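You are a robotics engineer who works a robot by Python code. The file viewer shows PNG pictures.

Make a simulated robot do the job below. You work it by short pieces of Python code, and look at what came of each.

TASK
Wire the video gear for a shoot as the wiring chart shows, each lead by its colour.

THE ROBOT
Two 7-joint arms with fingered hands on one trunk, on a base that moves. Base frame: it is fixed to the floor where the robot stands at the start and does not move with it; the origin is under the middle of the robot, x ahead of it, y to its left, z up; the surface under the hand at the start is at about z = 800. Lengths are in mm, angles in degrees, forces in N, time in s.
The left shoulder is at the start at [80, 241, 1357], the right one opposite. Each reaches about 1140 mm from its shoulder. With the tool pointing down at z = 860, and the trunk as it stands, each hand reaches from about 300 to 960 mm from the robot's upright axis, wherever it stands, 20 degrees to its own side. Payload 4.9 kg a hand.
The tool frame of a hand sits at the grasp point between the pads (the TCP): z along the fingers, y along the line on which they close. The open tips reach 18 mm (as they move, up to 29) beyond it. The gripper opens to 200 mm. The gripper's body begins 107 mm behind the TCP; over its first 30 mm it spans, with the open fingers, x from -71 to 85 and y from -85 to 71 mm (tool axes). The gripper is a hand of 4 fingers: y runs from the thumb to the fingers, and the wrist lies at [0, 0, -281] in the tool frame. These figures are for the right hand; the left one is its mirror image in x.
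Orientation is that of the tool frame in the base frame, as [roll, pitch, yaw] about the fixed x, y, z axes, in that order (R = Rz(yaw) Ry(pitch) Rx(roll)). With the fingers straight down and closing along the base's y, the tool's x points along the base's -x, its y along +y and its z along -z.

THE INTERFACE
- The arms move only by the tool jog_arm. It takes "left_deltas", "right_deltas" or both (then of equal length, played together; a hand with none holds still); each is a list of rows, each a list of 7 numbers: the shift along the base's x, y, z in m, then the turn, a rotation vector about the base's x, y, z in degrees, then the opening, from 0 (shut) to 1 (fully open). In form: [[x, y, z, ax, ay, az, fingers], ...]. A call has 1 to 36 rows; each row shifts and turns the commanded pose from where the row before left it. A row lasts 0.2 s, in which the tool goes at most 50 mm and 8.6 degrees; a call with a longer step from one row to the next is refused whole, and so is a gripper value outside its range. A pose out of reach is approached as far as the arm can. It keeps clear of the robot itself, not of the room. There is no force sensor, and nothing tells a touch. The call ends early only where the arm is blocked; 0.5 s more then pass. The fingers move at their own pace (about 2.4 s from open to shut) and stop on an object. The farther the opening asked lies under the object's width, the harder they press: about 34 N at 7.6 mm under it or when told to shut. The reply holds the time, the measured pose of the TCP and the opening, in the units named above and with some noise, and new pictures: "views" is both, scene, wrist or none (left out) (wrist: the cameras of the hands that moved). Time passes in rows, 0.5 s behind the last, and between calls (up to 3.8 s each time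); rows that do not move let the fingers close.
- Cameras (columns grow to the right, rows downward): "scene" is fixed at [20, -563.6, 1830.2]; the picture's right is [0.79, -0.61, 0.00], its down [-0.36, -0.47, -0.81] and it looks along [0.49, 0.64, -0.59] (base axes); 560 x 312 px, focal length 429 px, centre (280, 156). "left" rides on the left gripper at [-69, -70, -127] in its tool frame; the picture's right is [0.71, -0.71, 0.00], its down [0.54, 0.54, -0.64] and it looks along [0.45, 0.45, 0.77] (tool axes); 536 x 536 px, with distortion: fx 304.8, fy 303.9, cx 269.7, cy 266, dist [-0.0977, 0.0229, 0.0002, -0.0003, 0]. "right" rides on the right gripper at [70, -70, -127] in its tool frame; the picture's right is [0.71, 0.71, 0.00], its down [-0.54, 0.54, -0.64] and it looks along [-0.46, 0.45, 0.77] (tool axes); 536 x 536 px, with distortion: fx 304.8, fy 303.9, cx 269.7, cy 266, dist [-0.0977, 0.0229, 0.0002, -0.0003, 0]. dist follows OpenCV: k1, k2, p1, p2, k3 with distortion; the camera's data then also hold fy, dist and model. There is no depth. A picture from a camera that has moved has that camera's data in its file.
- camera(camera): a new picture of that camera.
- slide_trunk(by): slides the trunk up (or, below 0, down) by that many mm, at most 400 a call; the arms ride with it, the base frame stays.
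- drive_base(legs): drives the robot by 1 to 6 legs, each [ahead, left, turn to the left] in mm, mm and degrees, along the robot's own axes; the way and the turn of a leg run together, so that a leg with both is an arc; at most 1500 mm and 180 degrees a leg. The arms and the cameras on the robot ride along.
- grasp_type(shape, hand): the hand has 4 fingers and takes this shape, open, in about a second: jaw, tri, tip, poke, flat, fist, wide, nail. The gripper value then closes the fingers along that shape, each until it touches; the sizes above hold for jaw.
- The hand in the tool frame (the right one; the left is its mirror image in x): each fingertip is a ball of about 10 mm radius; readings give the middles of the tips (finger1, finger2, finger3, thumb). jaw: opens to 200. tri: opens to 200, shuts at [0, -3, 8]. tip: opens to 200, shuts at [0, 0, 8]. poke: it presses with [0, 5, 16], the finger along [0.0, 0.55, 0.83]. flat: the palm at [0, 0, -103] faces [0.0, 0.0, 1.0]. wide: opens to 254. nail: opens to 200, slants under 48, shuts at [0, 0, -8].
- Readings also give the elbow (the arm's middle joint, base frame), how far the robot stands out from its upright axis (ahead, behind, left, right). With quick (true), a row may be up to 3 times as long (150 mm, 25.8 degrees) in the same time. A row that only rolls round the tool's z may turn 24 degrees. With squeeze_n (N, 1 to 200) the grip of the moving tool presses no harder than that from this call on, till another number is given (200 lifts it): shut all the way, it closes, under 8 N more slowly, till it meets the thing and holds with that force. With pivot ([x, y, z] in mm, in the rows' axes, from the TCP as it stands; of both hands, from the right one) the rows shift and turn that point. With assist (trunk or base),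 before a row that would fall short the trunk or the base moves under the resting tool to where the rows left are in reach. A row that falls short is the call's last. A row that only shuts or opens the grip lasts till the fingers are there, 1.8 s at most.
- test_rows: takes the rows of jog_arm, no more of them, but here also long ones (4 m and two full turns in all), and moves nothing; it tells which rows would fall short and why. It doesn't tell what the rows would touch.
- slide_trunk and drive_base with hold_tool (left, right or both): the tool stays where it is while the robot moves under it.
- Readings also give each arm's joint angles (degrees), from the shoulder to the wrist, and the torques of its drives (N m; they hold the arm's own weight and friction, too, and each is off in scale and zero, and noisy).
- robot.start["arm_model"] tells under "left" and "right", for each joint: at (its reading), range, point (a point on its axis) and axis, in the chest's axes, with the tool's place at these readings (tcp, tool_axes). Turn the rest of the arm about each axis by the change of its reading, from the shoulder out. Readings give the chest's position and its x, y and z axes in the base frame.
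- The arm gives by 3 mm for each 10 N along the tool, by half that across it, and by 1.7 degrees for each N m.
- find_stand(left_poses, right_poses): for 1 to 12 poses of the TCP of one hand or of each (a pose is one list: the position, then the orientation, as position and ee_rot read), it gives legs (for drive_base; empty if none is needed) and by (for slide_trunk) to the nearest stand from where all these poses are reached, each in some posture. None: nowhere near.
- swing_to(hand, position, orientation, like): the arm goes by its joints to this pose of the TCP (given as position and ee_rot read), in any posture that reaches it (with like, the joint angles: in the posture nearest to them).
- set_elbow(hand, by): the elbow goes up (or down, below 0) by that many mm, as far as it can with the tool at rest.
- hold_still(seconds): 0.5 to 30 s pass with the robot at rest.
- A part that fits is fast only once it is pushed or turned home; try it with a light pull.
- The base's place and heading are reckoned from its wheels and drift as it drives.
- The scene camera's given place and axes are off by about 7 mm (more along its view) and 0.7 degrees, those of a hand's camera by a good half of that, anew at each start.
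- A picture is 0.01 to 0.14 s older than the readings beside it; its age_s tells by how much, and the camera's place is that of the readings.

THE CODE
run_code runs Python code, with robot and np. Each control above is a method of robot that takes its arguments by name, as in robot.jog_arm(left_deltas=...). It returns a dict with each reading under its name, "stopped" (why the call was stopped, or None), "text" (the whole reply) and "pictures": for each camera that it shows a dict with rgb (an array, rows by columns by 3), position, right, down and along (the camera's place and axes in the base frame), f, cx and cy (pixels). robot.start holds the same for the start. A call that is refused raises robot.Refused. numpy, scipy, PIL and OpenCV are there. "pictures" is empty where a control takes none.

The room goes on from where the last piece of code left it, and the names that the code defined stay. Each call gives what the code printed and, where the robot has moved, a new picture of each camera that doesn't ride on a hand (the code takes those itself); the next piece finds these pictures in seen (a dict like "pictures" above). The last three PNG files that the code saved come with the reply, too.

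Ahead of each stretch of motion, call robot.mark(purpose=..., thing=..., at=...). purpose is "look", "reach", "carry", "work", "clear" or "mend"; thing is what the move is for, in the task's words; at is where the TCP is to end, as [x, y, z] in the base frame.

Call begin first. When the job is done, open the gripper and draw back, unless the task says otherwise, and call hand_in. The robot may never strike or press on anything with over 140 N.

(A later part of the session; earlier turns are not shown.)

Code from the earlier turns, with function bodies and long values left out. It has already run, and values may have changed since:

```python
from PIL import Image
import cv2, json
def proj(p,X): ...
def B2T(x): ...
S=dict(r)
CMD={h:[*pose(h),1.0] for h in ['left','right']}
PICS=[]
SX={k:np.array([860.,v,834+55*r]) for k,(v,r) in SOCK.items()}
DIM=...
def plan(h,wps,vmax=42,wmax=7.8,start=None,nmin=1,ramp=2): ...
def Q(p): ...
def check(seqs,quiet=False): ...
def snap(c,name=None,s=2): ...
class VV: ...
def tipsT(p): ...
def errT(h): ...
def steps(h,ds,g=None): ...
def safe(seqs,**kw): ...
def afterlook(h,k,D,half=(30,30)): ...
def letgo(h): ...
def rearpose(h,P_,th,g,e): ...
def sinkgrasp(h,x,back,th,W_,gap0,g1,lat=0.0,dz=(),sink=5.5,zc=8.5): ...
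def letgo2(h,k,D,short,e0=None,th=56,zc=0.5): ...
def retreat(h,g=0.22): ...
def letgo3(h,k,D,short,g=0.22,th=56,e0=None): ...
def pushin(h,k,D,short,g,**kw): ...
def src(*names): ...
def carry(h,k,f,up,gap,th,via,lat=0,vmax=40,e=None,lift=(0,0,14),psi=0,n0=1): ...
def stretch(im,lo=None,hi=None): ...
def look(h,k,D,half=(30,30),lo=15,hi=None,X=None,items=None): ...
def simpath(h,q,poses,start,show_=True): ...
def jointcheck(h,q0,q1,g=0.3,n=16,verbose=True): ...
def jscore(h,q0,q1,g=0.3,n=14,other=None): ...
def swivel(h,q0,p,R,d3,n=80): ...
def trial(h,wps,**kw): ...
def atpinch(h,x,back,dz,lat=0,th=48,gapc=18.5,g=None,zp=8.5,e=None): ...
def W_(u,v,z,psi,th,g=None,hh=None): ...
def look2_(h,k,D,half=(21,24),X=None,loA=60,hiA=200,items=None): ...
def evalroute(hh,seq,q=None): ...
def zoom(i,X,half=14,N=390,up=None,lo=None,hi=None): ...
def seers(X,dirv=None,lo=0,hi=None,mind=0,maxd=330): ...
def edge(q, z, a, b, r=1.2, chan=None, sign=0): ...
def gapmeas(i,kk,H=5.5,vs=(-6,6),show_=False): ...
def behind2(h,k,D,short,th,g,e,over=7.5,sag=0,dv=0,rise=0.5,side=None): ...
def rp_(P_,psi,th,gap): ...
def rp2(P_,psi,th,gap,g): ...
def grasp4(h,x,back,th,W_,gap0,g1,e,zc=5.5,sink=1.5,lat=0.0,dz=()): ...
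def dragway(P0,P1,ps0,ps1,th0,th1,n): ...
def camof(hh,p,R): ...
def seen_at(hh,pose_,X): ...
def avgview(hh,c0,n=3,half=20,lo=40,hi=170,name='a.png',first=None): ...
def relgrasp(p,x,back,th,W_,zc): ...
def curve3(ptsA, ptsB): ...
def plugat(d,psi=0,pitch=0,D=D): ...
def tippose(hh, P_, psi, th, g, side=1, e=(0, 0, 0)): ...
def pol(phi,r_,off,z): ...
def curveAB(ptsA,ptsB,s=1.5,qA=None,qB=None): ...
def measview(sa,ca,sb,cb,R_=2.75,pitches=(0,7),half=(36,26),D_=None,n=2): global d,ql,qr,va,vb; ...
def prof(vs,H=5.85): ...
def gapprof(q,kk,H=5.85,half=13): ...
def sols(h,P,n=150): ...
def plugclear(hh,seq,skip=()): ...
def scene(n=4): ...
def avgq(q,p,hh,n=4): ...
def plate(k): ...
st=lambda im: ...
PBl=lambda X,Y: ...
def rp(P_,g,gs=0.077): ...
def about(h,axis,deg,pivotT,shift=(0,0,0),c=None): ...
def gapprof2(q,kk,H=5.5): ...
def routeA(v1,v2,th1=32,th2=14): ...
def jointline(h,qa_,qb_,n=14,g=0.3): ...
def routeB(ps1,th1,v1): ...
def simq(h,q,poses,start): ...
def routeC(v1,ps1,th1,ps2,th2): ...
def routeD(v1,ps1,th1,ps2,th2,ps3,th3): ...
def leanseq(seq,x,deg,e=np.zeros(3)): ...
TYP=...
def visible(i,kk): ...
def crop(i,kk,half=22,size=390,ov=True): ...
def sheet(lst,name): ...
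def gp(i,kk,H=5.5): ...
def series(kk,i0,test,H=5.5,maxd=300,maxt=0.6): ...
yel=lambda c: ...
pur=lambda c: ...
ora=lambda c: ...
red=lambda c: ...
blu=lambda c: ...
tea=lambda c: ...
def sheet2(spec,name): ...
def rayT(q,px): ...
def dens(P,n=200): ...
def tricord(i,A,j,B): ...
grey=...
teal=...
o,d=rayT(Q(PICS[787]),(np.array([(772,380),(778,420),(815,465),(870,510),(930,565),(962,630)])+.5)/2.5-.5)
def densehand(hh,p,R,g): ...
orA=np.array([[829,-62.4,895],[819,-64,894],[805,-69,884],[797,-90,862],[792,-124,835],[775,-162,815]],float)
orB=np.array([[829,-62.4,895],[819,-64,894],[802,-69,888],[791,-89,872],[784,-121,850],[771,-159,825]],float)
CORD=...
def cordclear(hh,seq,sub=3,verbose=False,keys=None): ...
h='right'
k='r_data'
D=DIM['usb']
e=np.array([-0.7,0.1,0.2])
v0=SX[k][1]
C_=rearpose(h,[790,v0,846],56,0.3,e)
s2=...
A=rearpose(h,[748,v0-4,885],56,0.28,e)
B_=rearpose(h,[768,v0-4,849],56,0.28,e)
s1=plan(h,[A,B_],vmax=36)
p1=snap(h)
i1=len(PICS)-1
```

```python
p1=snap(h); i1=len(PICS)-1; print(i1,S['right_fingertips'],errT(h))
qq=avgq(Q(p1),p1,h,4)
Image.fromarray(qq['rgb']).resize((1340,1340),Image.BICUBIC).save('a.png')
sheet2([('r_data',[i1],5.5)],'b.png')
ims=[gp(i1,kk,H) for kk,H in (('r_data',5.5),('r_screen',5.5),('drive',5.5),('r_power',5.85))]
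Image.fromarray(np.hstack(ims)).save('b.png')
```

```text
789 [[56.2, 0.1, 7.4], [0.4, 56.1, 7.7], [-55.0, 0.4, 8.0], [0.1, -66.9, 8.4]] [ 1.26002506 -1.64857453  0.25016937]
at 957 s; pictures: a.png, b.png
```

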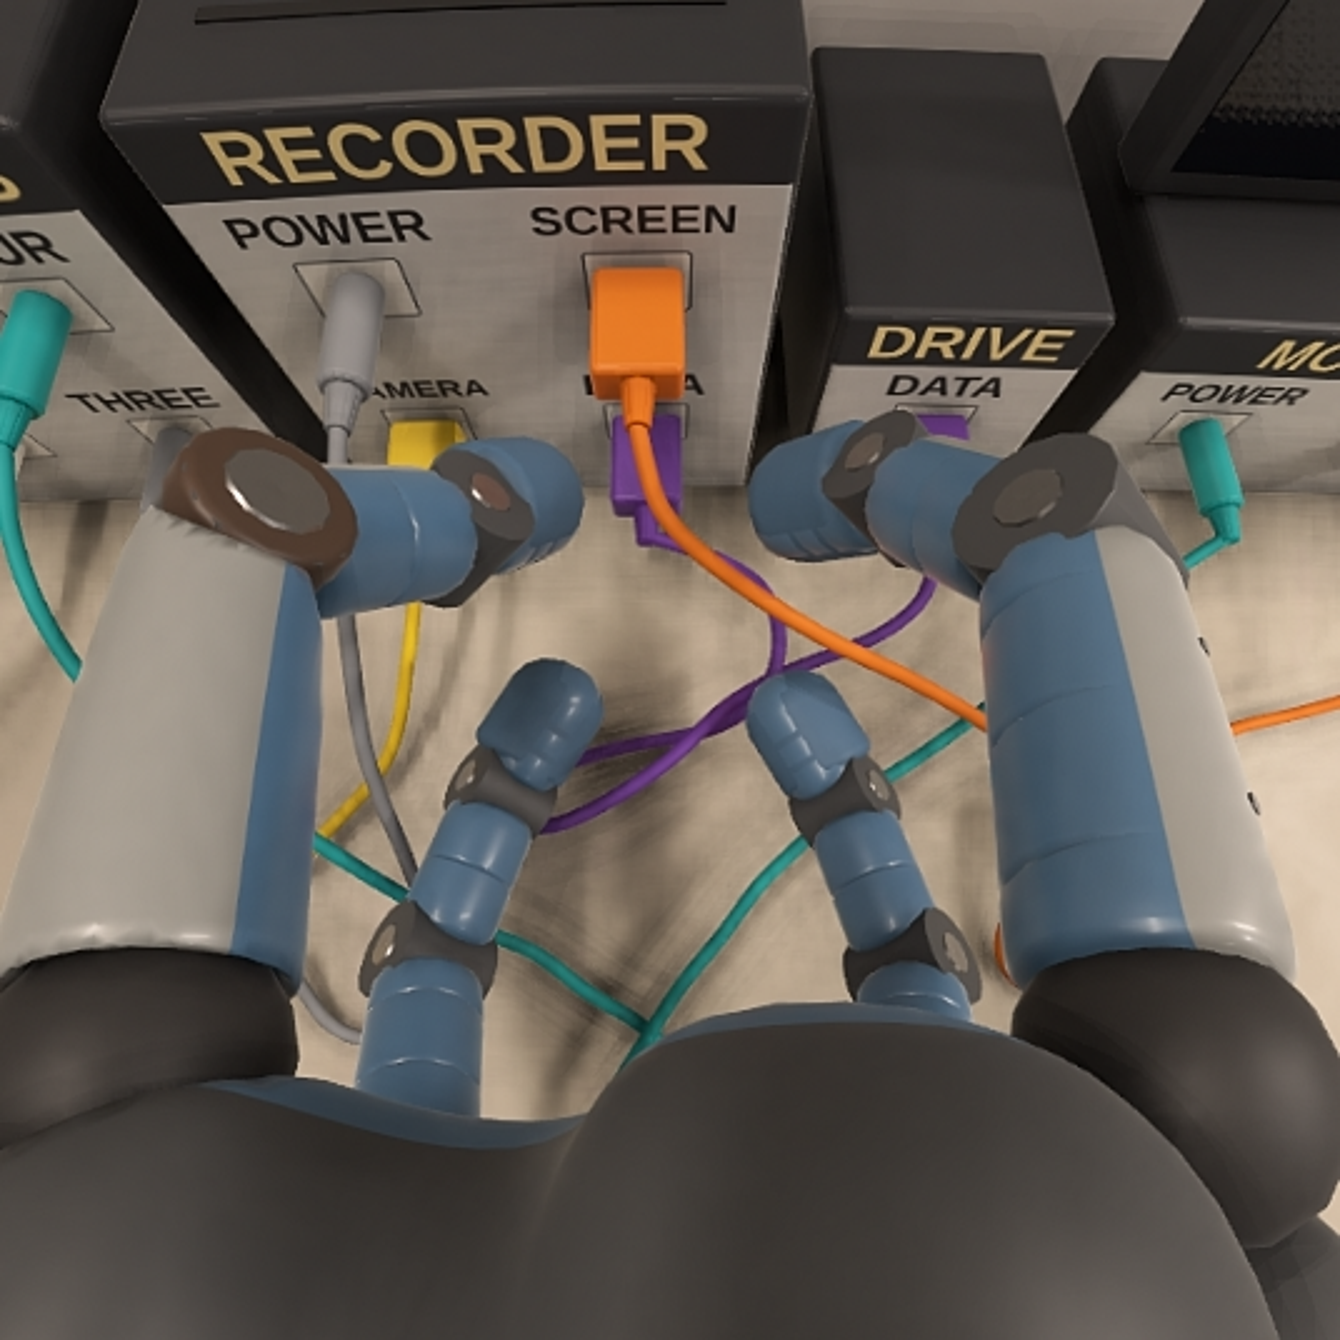

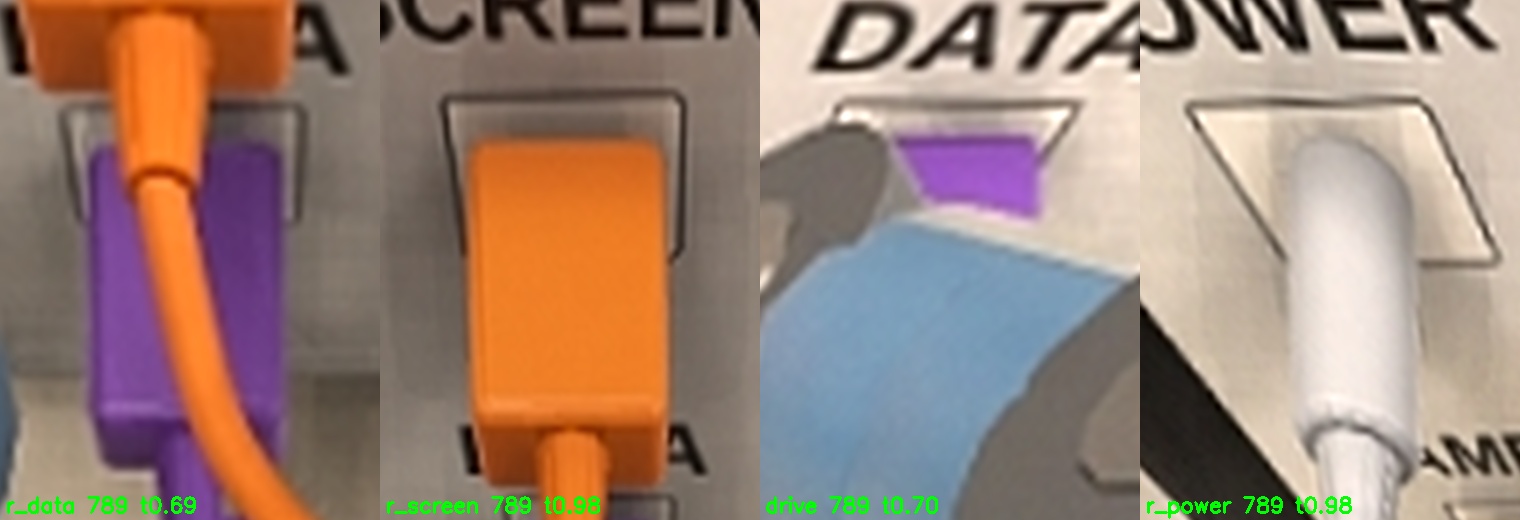

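```python
pu=tricord(787,[(762,445),(790,475),(818,515),(828,550),(810,585),(795,625),(765,668)],654,[(705,580),(708,590),(725,630),(748,675),(750,705),(742,760),(745,810),(725,845),(705,848)])
print(pu.round(1))
pu2=tricord(787,[(918,460),(910,485),(880,515),(830,550)],654,[(797,595),(797,610),(780,660),(755,690),(745,730)])
print(pu2.round(1))
og=tricord(787,[(772,380),(778,420),(815,465),(870,510),(930,565)],788,[(641,400),(641,430),(650,480),(675,525),(720,570),(790,617),(860,656),(930,692),(990,728),(1020,765),(1032,800)])
print(og.round(1))
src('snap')
q9=Q(PICS[789]); print(B2T(q9['position']),B2T(Q(PICS[788])['position'])); print(tipsT(PICS[789]).round(1))
```

```text
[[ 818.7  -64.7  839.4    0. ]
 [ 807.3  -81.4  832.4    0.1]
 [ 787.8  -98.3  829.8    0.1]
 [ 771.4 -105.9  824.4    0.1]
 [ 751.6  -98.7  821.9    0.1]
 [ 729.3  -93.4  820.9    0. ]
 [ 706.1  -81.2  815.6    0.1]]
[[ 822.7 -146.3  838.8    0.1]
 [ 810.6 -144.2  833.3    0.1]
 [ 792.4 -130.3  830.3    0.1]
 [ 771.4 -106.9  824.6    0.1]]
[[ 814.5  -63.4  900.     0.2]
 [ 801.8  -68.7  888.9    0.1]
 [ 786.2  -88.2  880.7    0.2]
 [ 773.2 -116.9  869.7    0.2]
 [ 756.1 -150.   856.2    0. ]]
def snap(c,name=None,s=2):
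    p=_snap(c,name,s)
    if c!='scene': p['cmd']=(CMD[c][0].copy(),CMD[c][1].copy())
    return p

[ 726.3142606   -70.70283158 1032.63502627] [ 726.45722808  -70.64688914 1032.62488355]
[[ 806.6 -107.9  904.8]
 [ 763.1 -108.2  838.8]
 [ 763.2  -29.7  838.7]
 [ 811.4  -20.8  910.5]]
at 957 s; pictures: none, as the robot has not moved
```

```python
CORD.pop('orA');CORD.pop('orB'); CORD['orange']=dens(np.r_[[[829,-62.4,895],[815,-63.4,894]],og[1:,:3]],80)
s1=[rearpose(h,[778,v0-3,848],56,0.24,e),rearpose(h,[792,v0-1,846],56,0.18,e),rearpose(h,[804,v0,843],56,0.13,e),rearpose(h,[812,v0,840.5],56,0.09,e)]
print(cordclear(h,s1,verbose=True))
r=safe({h:s1+[s1[-1]]},squeeze_n=200)
print(S['right_fingertips'],errT(h))
p1=snap(h); i1=len(PICS)-1; print(i1,tipsT(p1).round(1))
Image.fromarray(Q(p1)['rgb']).resize((1340,1340),Image.BICUBIC).save('a.png')
```

```text
0 [786. -66. 872.] 0.24 {'grey': (np.float64(6.9), 'f2:1.8'), 'teal': (np.float64(1.6), 'f2:2.0'), 'orange': (np.float64(4.1), 'f0:0.0')}
1 [797. -64. 867.] 0.18 {'grey': (np.float64(1.7), 'f2:2.0'), 'teal': (np.float64(0.7), 'f2:2.0'), 'orange': (np.float64(4.8), 'f0:0.1'), 'r_screen': (np.float64(10.5), 'f3:0.0')}
2 [807. -63. 861.] 0.13 {'grey': (np.float64(1.1), 'f2:2.0'), 'teal': (np.float64(4.3), 'f2:2.1'), 'orange': (np.float64(6.5), 'f0:0.8'), 'r_screen': (np.float64(9.0), 'f3:0.5')}
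3 [814. -63. 856.] 0.09 {'grey': (np.float64(2.7), 'f2:2.1'), 'teal': (np.float64(7.1), 'f2:2.2'), 'orange': (np.float64(8.3), 'f0:1.0'), 'r_screen': (np.float64(8.7), 'f3:0.9')}
{'grey': (np.float64(1.1), 'f2:2.0', 2), 'teal': (np.float64(0.7), 'f2:2.0', 1), 'orange': (np.float64(4.1), 'f0:0.0', 0), 'r_screen': (np.float64(8.7), 'f3:0.9', 3), 'r_power': (np.float64(21.3), 'f3:1.5', 3), 'face': (np.float64(17.8), 'f0:0.0', 3)}
5 rows {}
right T [811.9 -63.4 856.4] err [-1.7 -0.9  0.5] rerr [-0.09 -0.28 -0.17] gap 20.0 q [12.5, 87.7, -124.0, 97.4, 16.5, -63.6, -111.1] elbowT [ 463. -388. 1246.] t 958.9 stop None
[[17.9, -0.4, 7.2], [-0.2, 17.5, 7.8], [-17.1, 0.5, 6.8], [0.0, -16.9, 6.4]] [-1.72688903 -0.88107826  0.48831307]
794 [[825.  -75.8 863.2]
 [811.4 -75.7 841.7]
 [810.6 -51.7 842.3]
 [823.8 -51.5 862.8]]
at 959 s; pictures: scene, a.png
```

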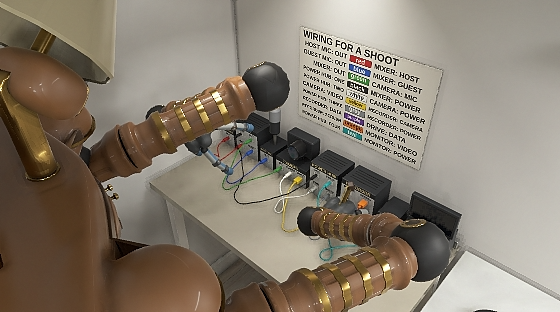

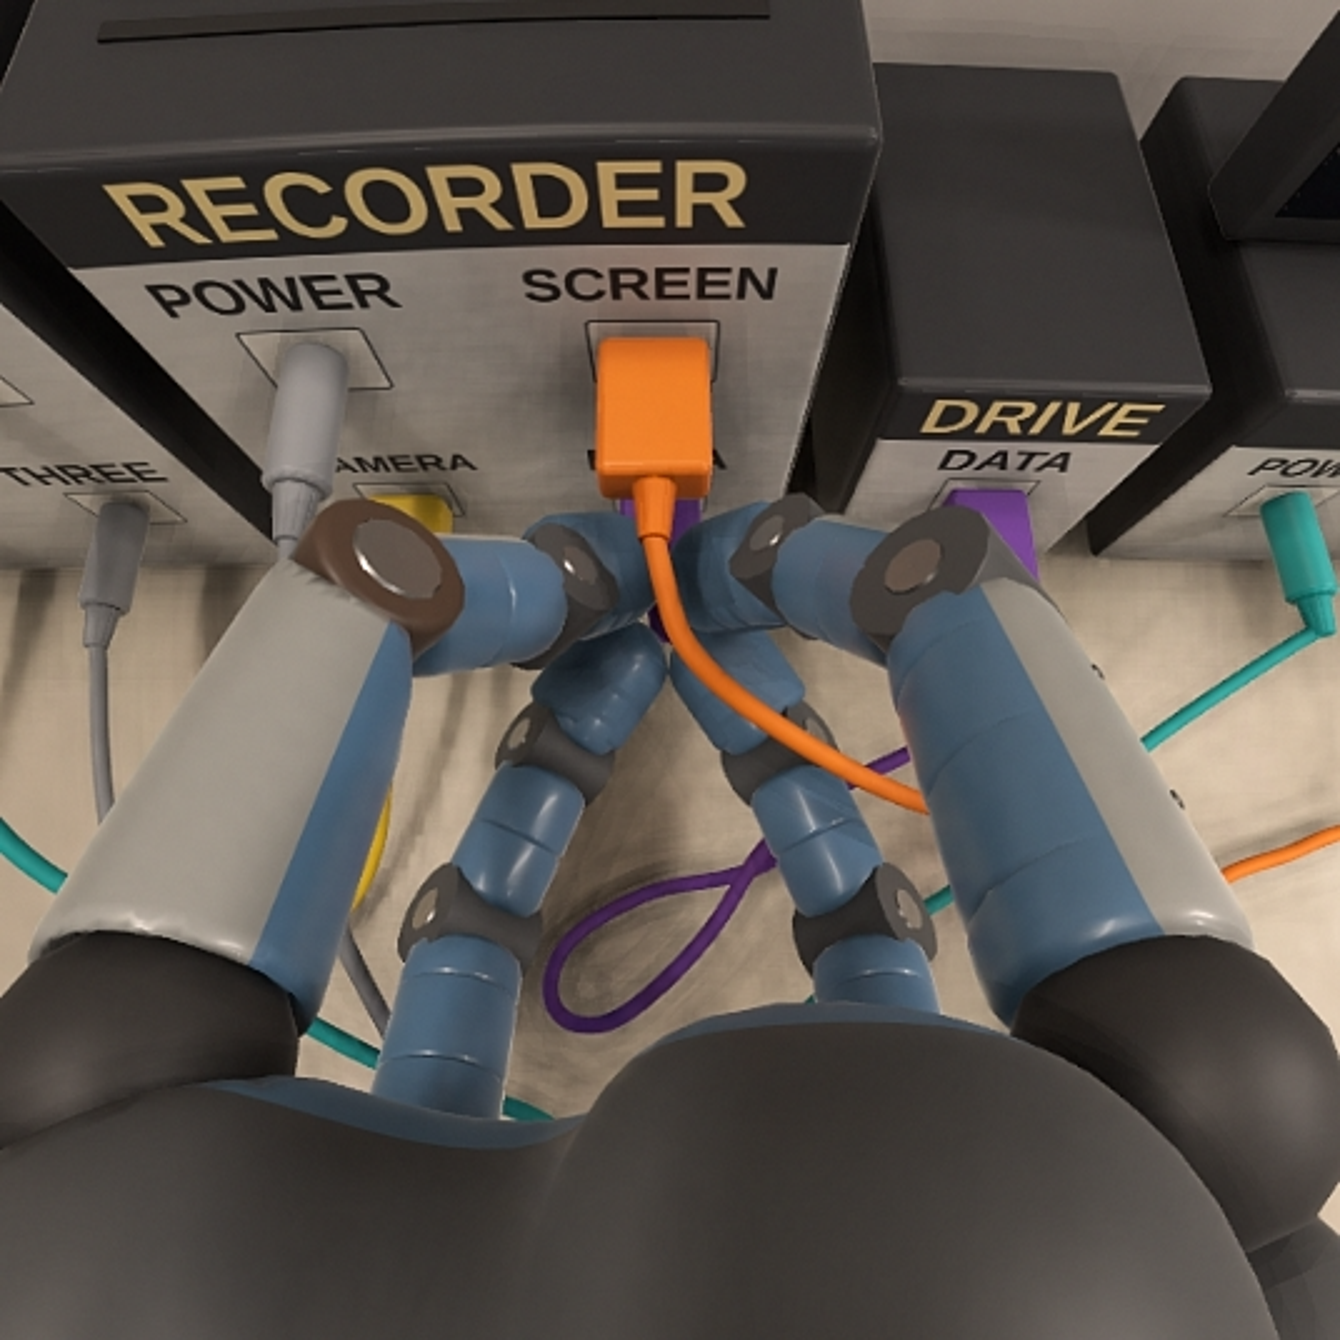

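```python
e2=np.array([-1.2,-0.9,1.2])
s2=behind2(h,k,D,0.6,56,0.09,e2,over=8.0,sag=1.0,rise=1.0)
print(cordclear(h,s2,verbose=True))
r=safe({h:s2},squeeze_n=200)
print(S['right_fingertips'],errT(h))
p1=snap(h); i1=len(PICS)-1; print(i1,tipsT(p1).round(1))
Image.fromarray(Q(p1)['rgb'][100:400,110:410]).resize((1200,1200),Image.BICUBIC).save('a.png')
ims=[gp(i1,kk,H) for kk,H in (('r_data',5.5),('r_screen',5.5),('drive',5.5),('three',5.85))]
Image.fromarray(np.hstack(ims)).save('b.png')
```

```text
0 [818. -62. 854.] 0.09 {'grey': (np.float64(3.1), 'f2:2.2'), 'teal': (np.float64(8.3), 'f2:2.4'), 'orange': (np.float64(10.0), 'f0:1.2'), 'r_screen': (np.float64(7.4), 'f0:1.0'), 'face': (np.float64(13.7), 'f0:0.0')}
1 [820. -62. 854.] 0.09 {'grey': (np.float64(3.2), 'f2:2.2'), 'teal': (np.float64(9.0), 'f2:2.4'), 'orange': (np.float64(12.0), 'f0:1.1'), 'r_screen': (np.float64(6.4), 'f0:1.0'), 'face': (np.float64(11.2), 'f0:0.0')}
2 [824. -62. 854.] 0.09 {'grey': (np.float64(3.9), 'f2:2.2'), 'teal': (np.float64(10.7), 'f2:2.5'), 'orange': (np.float64(13.5), 'f0:1.1'), 'r_screen': (np.float64(5.6), 'f0:1.0'), 'face': (np.float64(6.9), 'f3:0.0')}
3 [827. -63. 854.] 0.09 {'grey': (np.float64(5.1), 'f2:2.4'), 'teal': (np.float64(13.1), 'f2:2.5'), 'orange': (np.float64(13.6), 'f1:2.1'), 'r_screen': (np.float64(5.5), 'f3:1.1'), 'r_power': (np.float64(13.6), 'f3:1.6'), 'face': (np.float64(4.0), 'f0:0.0')}
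4 [830. -63. 855.] 0.09 {'grey': (np.float64(5.7), 'f2:2.4'), 'orange': (np.float64(11.6), 'f1:2.1'), 'r_screen': (np.float64(4.9), 'f3:1.1'), 'r_power': (np.float64(13.2), 'f3:1.6'), 'face': (np.float64(1.1), 'f0:0.0')}
{'grey': (np.float64(3.1), 'f2:2.2', 0), 'teal': (np.float64(8.3), 'f2:2.4', 0), 'orange': (np.float64(10.0), 'f0:1.2', 0), 'r_screen': (np.float64(4.9), 'f3:1.1', 4), 'r_power': (np.float64(13.2), 'f3:1.6', 4), 'face': (np.float64(1.1), 'f0:0.0', 4)}
5 rows {'dev': (1.1, ('right', 'rec', 'tip', 4))}
right T [823.  -61.8 855.3] err [-7.2  1.2  0.6] rerr [-0.2   0.12  0.14] gap 17.9 q [12.0, 87.6, -123.8, 95.1, 17.6, -61.4, -112.2] elbowT [ 464. -384. 1245.] t 960.9 stop None
[[18.4, 0.0, 8.3], [-1.1, 20.8, 8.6], [-19.5, 0.4, 7.8], [-0.3, -18.4, 7.3]] [-7.23379539  1.24660775  0.6450442 ]
795 [[837.2 -74.7 861.5]
 [821.5 -75.8 837.7]
 [821.5 -48.3 839.2]
 [836.2 -48.5 861.8]]
at 961 s; pictures: scene, a.png, b.png
```

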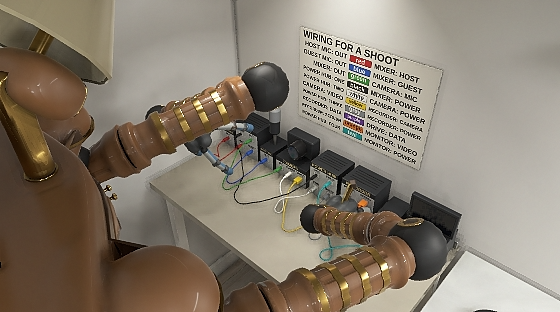

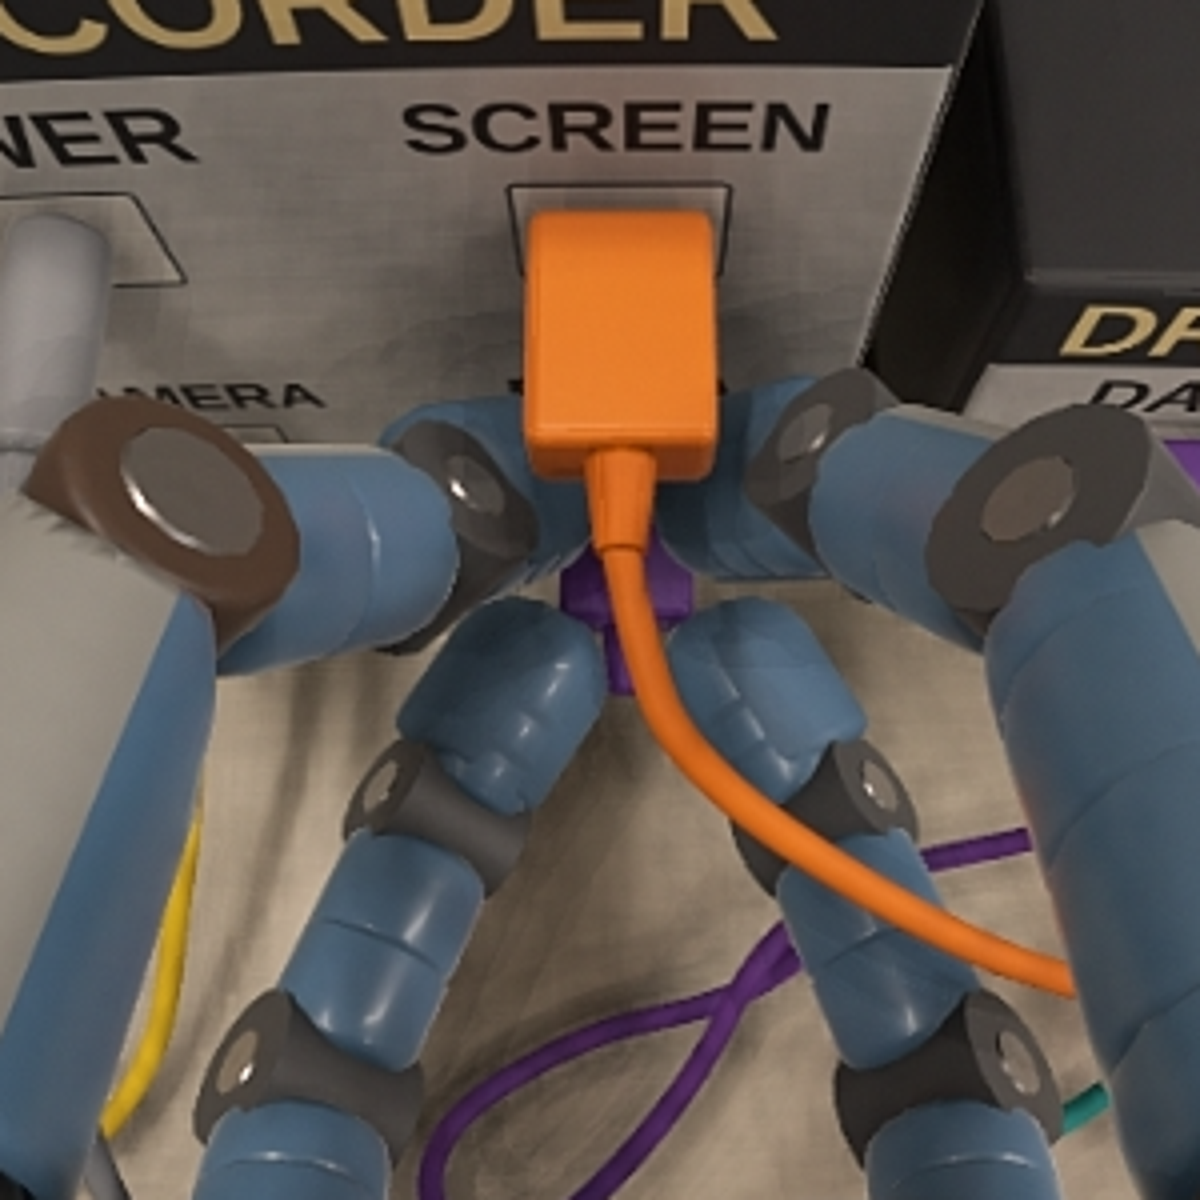

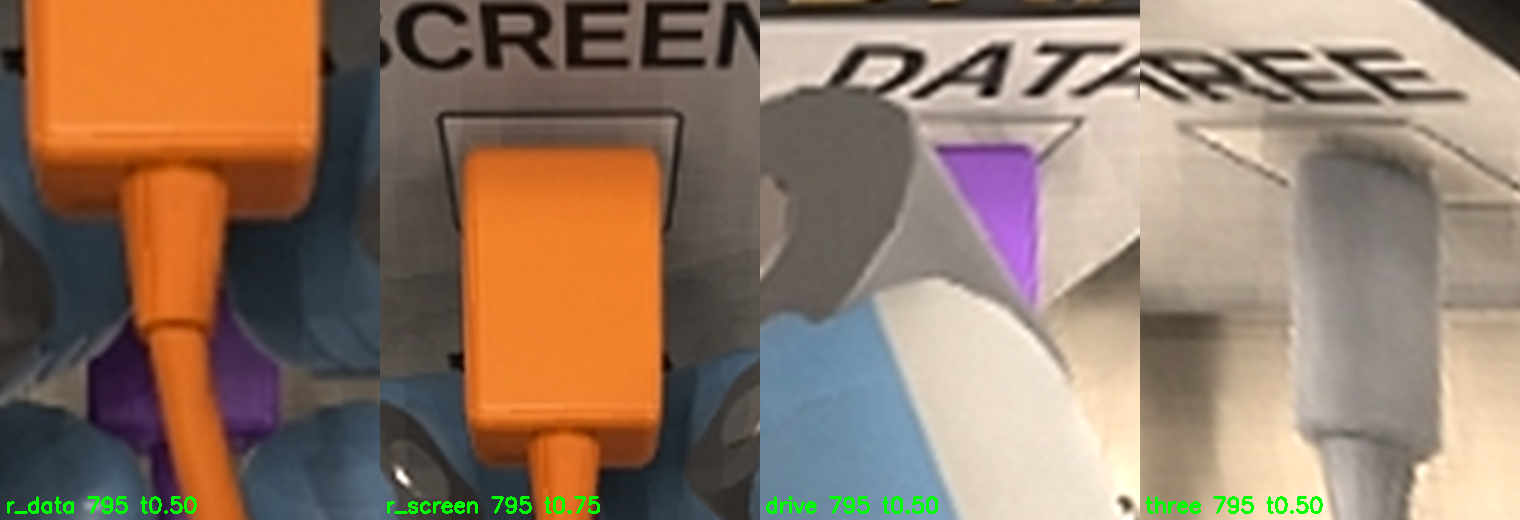

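```python
r=safe({h:steps(h,[[1.2,0,1.2],[2.2,0,2.4],[2.2,0,2.4]])},squeeze_n=200)
print(S['right_fingertips'],errT(h))
p1=snap(h); i2=len(PICS)-1; print(i2,tipsT(p1).round(1))
Image.fromarray(Q(p1)['rgb'][100:400,110:410]).resize((1200,1200),Image.BICUBIC).save('a.png')
ims=[gp(i,'r_data',5.5) for i in (789,795,i2)]+[gp(i2,'drive',5.5)]
Image.fromarray(np.hstack(ims)).save('b.png')
```

```text
3 rows {'dev': (-1.1, ('right', 'rec', 'tip', 1))}
right T [824.4 -62.5 856.3] err [-8.   0.5 -0.8] rerr [-0.1   0.55  0.11] gap 17.4 q [11.9, 87.8, -123.7, 95.1, 18.2, -61.3, -112.5] elbowT [ 467. -386. 1250.] t 962.0 stop None
[[18.4, 0.0, 8.3], [0.3, 20.2, 9.7], [-20.7, 0.1, 9.1], [-0.3, -18.4, 7.3]] [-8.04078829  0.49858955 -0.7549558 ]
796 [[838.6 -75.5 862.3]
 [824.4 -77.1 839.2]
 [823.5 -48.  839. ]
 [837.6 -49.3 862.7]]
at 962 s; pictures: scene, a.png, b.png
```

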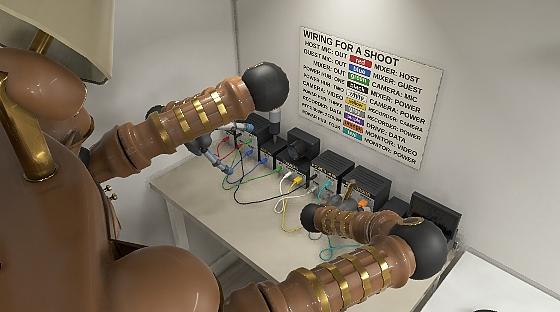

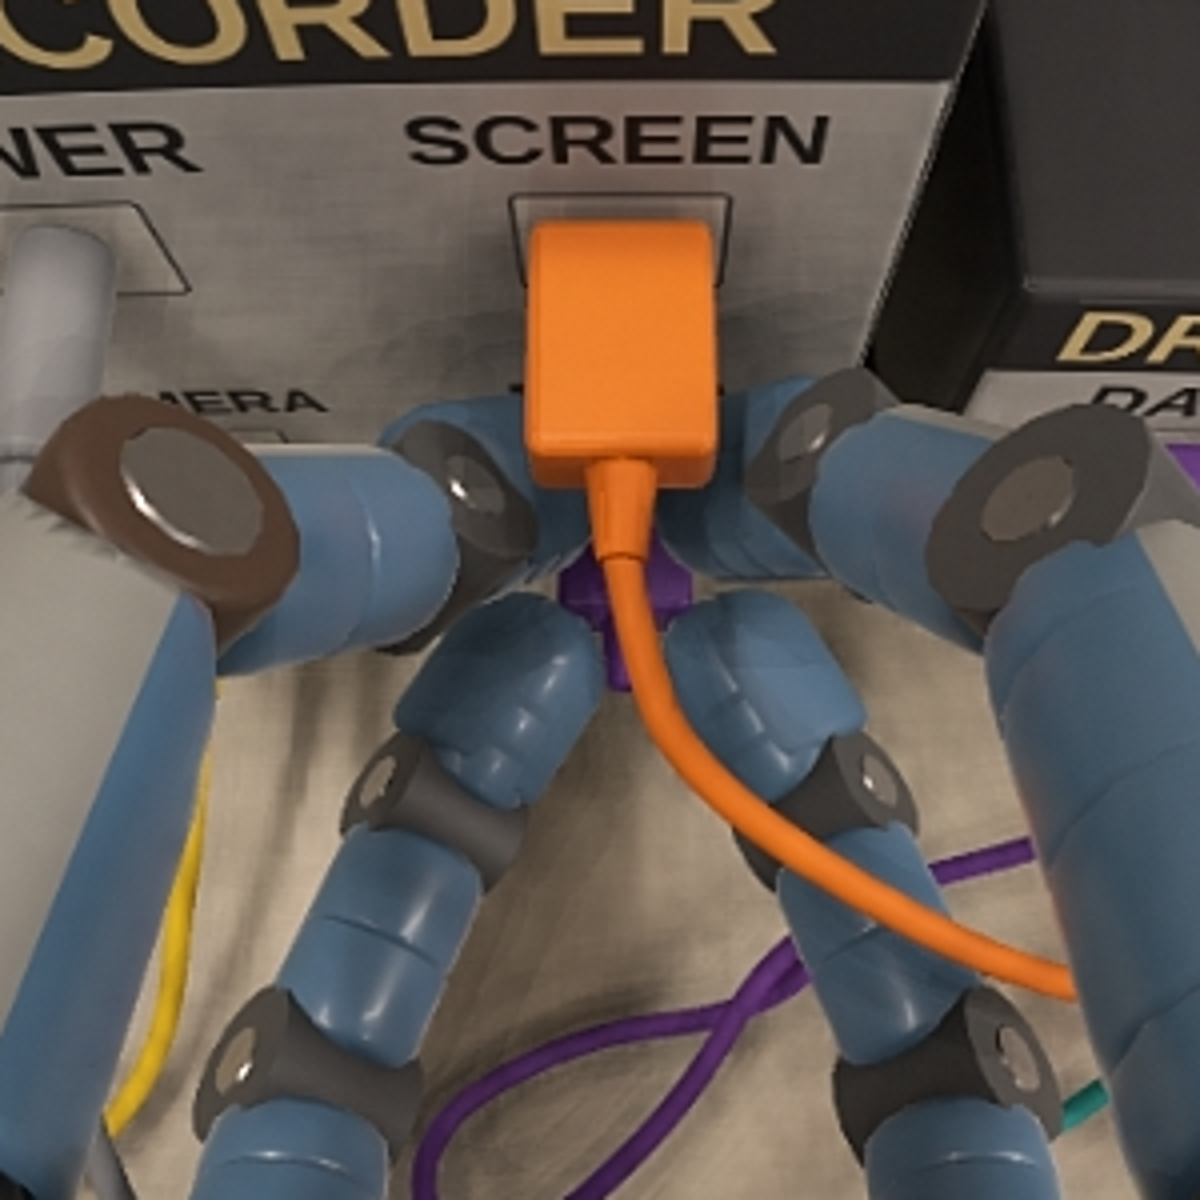

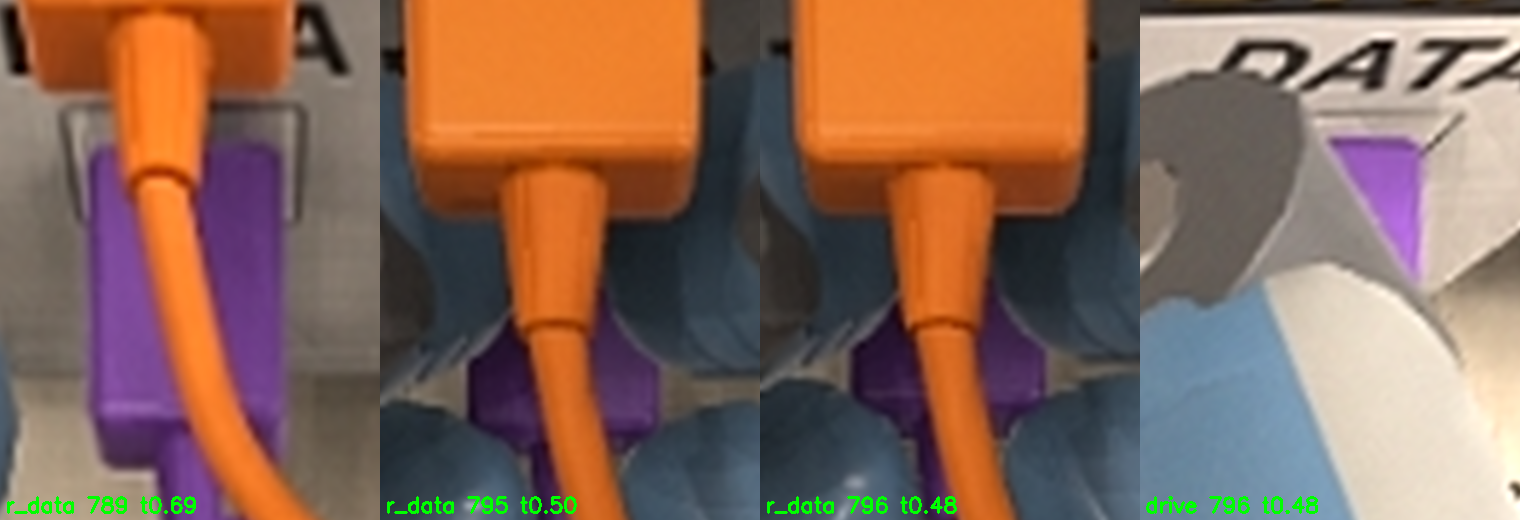

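```python
robot.mark(purpose='mend',thing='purple lead, recorder DATA plug: draw back',at=[float(x) for x in rearpose(h,[768,v0-3,851],56,0.24,e)[0]])
s3=steps(h,[[-5,0,-1],[-11,0,-1]])+[rearpose(h,[806,v0,843],56,0.13,e),rearpose(h,[790,v0-1,846],56,0.18,e),rearpose(h,[770,v0-3,851],56,0.22,e)]
print(cordclear(h,s3[1:],keys=1))
r=safe({h:s3},squeeze_n=200)
p1=snap(h); i3=len(PICS)-1; print(i3,S['right_fingertips'],errT(h))
Image.fromarray(Q(p1)['rgb']).resize((1340,1340),Image.BICUBIC).save('a.png')
ims=[gp(789,'r_data',5.5),gp(i3,'r_data',5.5),gp(i3,'drive',5.5),gp(i3,'r_screen',5.5)]
Image.fromarray(np.hstack(ims)).save('b.png')
```

```text
{'grey': (np.float64(1.1), 'f2:2.0', 2), 'teal': (np.float64(0.4), 'f2:2.0', 3), 'orange': (np.float64(-2.7), 'f0:0.0', 3), 'r_screen': (np.float64(4.8), 'f3:1.0', 0), 'r_power': (np.float64(17.3), 'f3:1.6', 0), 'face': (np.float64(9.9), 'f3:0.0', 0)}
5 rows {'dev': (3.9, ('right', 'rec', 'tip', 0))}
right T [776.3 -67.  875.1] err [-0.4 -1.5  1.1] rerr [ 0.18 -0.13  0.03] gap 42.7 q [14.6, 89.3, -124.1, 104.7, 16.1, -67.9, -109.5] elbowT [ 460. -402. 1262.] t 963.5 stop None
797 [[31.5, 0.1, 8.1], [0.6, 30.9, 8.0], [-31.1, 0.1, 8.2], [-0.8, -31.4, 7.9]] [-0.39925015 -1.48578731  1.06747791]
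at 963 s; pictures: scene, a.png, b.png
```

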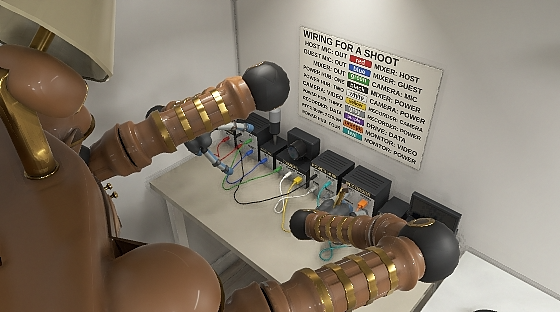

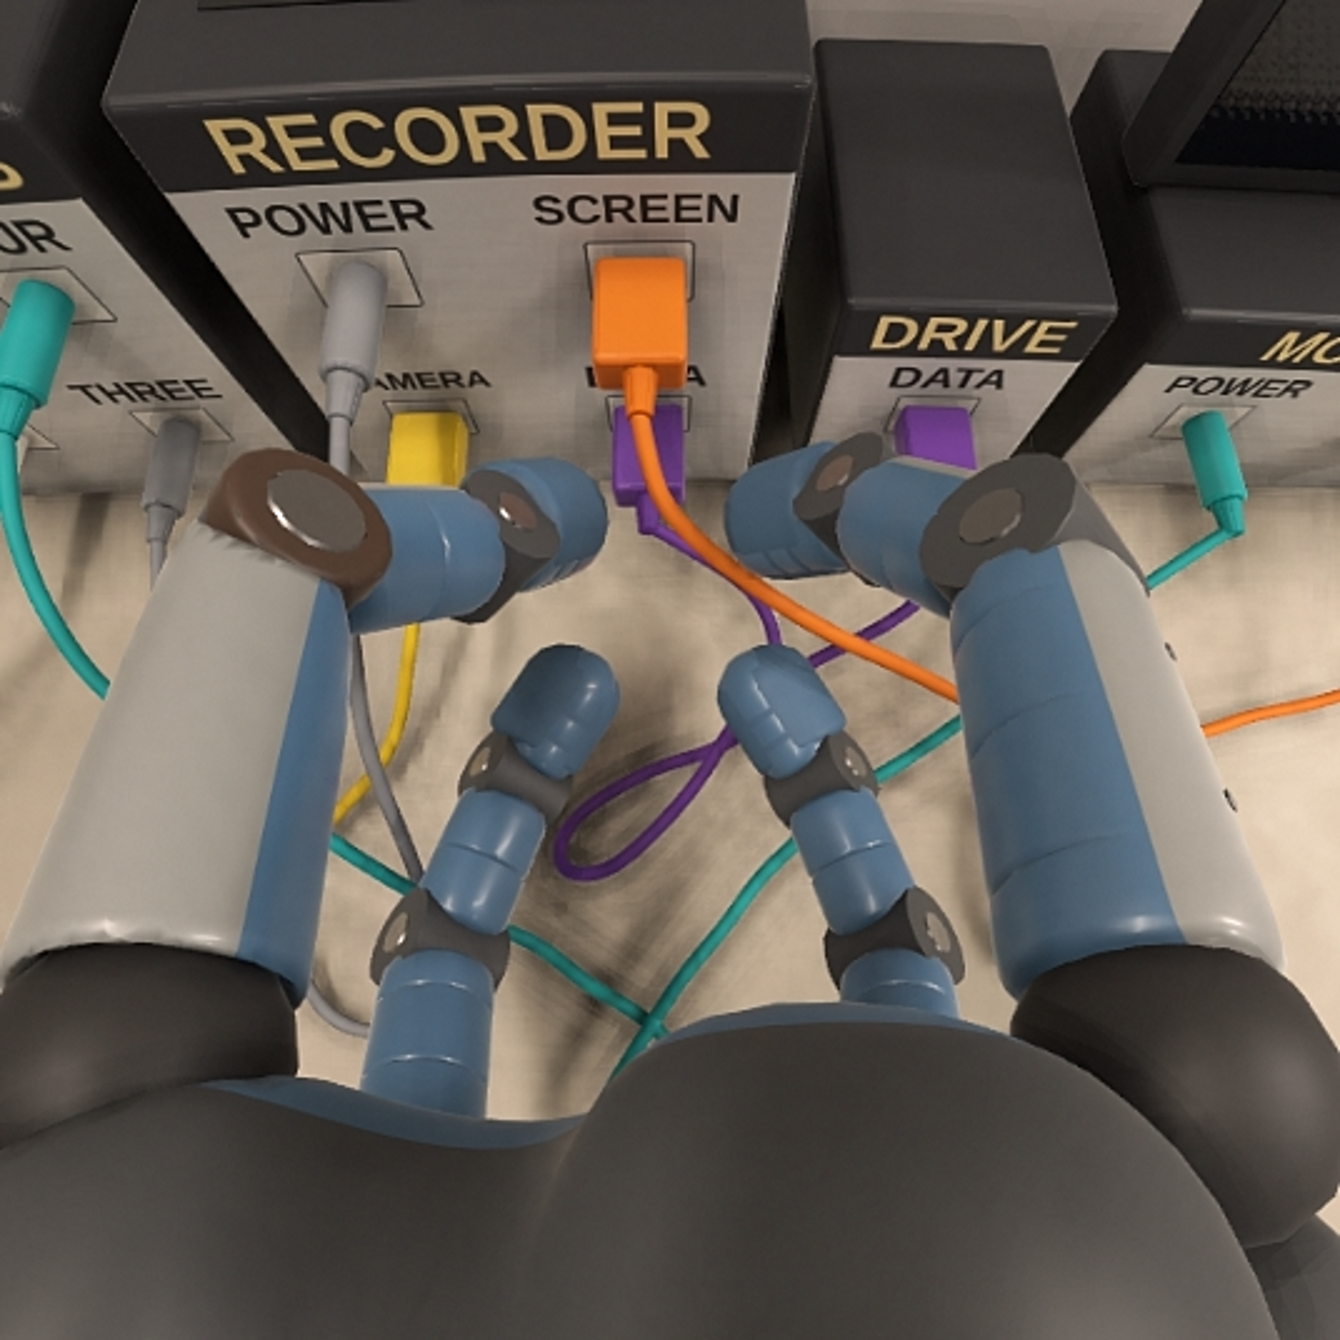

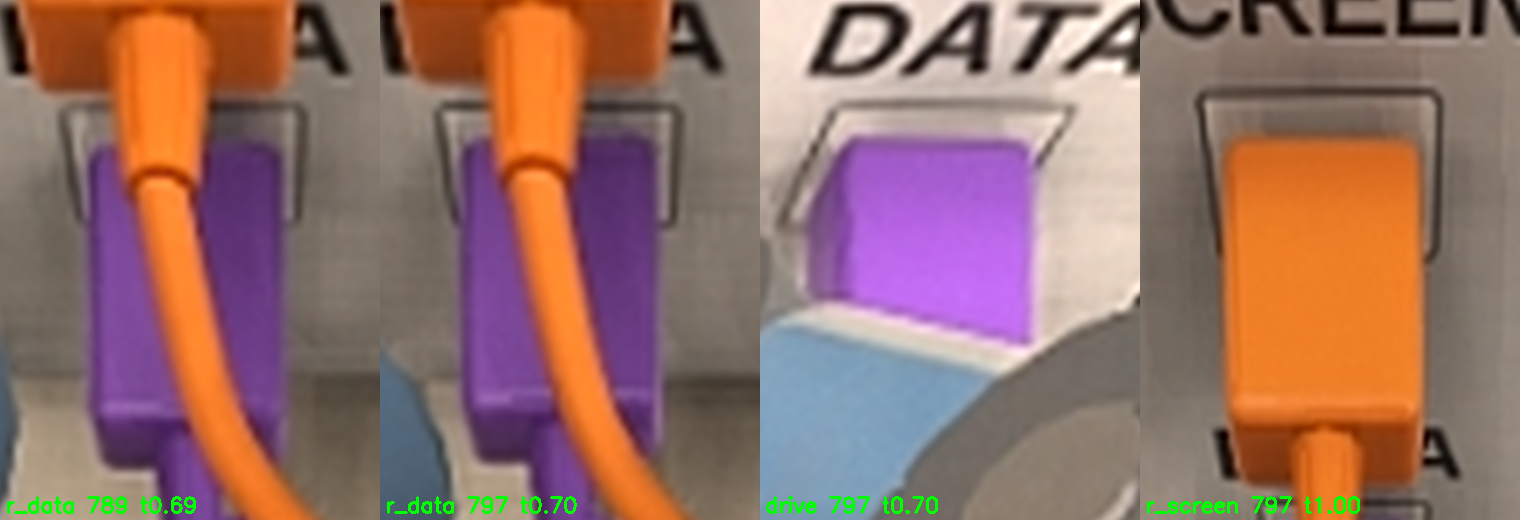

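```python
k='r_camera';D=DIM['hdmi'];v0=SX[k][1]; e=np.array([-1.2,-0.3,1.0])
s1=plan(h,[rearpose(h,[760,-62,872],56,0.22,e),rearpose(h,[760,-52,897],56,0.22,e),rearpose(h,[775,-3,905],56,0.22,e),rearpose(h,[790,v0,888],56,0.22,e),rearpose(h,[802,v0,858],56,0.2,e)],vmax=24)
s1+=[rearpose(h,[807,v0,845],56,0.15,e),rearpose(h,[811,v0,839.5],56,0.10,e),rearpose(h,[811,v0,839.5],56,0.10,e)]
print(cordclear(h,s1,verbose=True)); print(check({h:s1},quiet=True)); print(plugclear(h,s1,skip=(k,)))
```

```text
0 [772. -64. 884.] 0.22 {'grey': (np.float64(12.2), 'f2:1.6'), 'teal': (np.float64(6.9), 'f2:1.8'), 'orange': (np.float64(-1.4), 'f0:0.0')}
1 [767. -58. 905.] 0.22 {'orange': (np.float64(9.7), 'f0:0.0')}
2 [770. -44. 919.] 0.22 {}
3 [776. -24. 924.] 0.22 {'grey': (np.float64(10.4), 'f2:0.0')}
4 [784.  -7. 922.] 0.22 {'grey': (np.float64(9.1), 'f2:0.0')}
5 [795.   1. 910.] 0.2 {'grey': (np.float64(8.4), 'f2:0.0'), 'teal': (np.float64(10.2), 'f2:1.2')}
6 [805.   2. 890.] 0.2 {'grey': (np.float64(9.6), 'f1:0.0'), 'teal': (np.float64(-8.2), 'f2:1.5'), 'r_power': (np.float64(7.2), 'f0:0.0')}
7 [808.   2. 879.] 0.2 {'grey': (np.float64(8.5), 'f0:0.0'), 'teal': (np.float64(-11.9), 'f2:1.6'), 'r_power': (np.float64(5.3), 'f0:0.0')}
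8 [811.   2. 863.] 0.15 {'grey': (np.float64(9.4), 'f0:0.1'), 'teal': (np.float64(-5.1), 'f2:1.8'), 'r_power': (np.float64(6.0), 'f0:0.0')}
9 [813.   2. 855.] 0.1 {'grey': (np.float64(12.2), 'f0:0.9'), 'teal': (np.float64(3.6), 'f2:2.1'), 'r_power': (np.float64(10.9), 'f0:0.6')}
10 [813.   2. 855.] 0.1 {'grey': (np.float64(13.1), 'f0:1.0'), 'teal': (np.float64(4.6), 'f2:2.2'), 'r_power': (np.float64(13.2), 'f0:0.9')}
{'grey': (np.float64(8.4), 'f2:0.0', 5), 'teal': (np.float64(-11.9), 'f2:1.6', 7), 'orange': (np.float64(-1.4), 'f0:0.0', 0), 'r_screen': (np.float64(17.2), 'f0:1.1', 8), 'r_power': (np.float64(5.3), 'f0:0.0', 7), 'face': (np.float64(17.5), 'f0:0.0', 8)}
{'wall': (604.5, ('right', 'pip', 6)), 'back': (157.0, ('right', 'tip', 10)), 'table': (27.9, ('right', 'tip', 10)), 'dev': (17.5, ('right', 'rec', 'tip', 10)), 'arms': (195.6, ('elbow', 'fore', 4))}
(np.float64(1.5), 'tip', 'r_power', 7)
at 963 s; pictures: none, as the robot has not moved
```

```python
robot.mark(purpose='mend',thing='yellow lead, recorder CAMERA plug',at=[float(x) for x in rearpose(h,[821,v0,840],56,0.09,e)[0]])
r=safe({h:s1},squeeze_n=200)
print(S['right_fingertips'],errT(h))
p1=snap(h); i1=len(PICS)-1; print(i1,tipsT(p1).round(1))
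Image.fromarray(Q(p1)['rgb']).resize((1340,1340),Image.BICUBIC).save('a.png')
ims=[gp(i1,kk,H) for kk,H in (('r_camera',5.5),('r_data',5.5),('four',5.85),('three',5.85))]
Image.fromarray(np.hstack(ims)).save('b.png')
```

```text
11 rows {}
right T [812.9   0.8 854.6] err [-0.6 -1.  -0.1] rerr [-0.04 -0.16 -0.03] gap 20.7 q [5.7, 85.6, -121.9, 92.6, 19.1, -65.9, -112.0] elbowT [ 474. -331. 1234.] t 966.1 stop None
[[17.5, -0.4, 6.6], [-0.1, 17.8, 7.2], [-19.3, -0.2, 7.5], [0.4, -17.9, 8.3]] [-0.56953312 -1.03898325 -0.09790502]
798 [[825.4 -11.2 861.4]
 [811.8 -11.7 840.1]
 [811.6  14.6 839.2]
 [827.   13.2 860.7]]
at 966 s; pictures: scene, a.png, b.png
```

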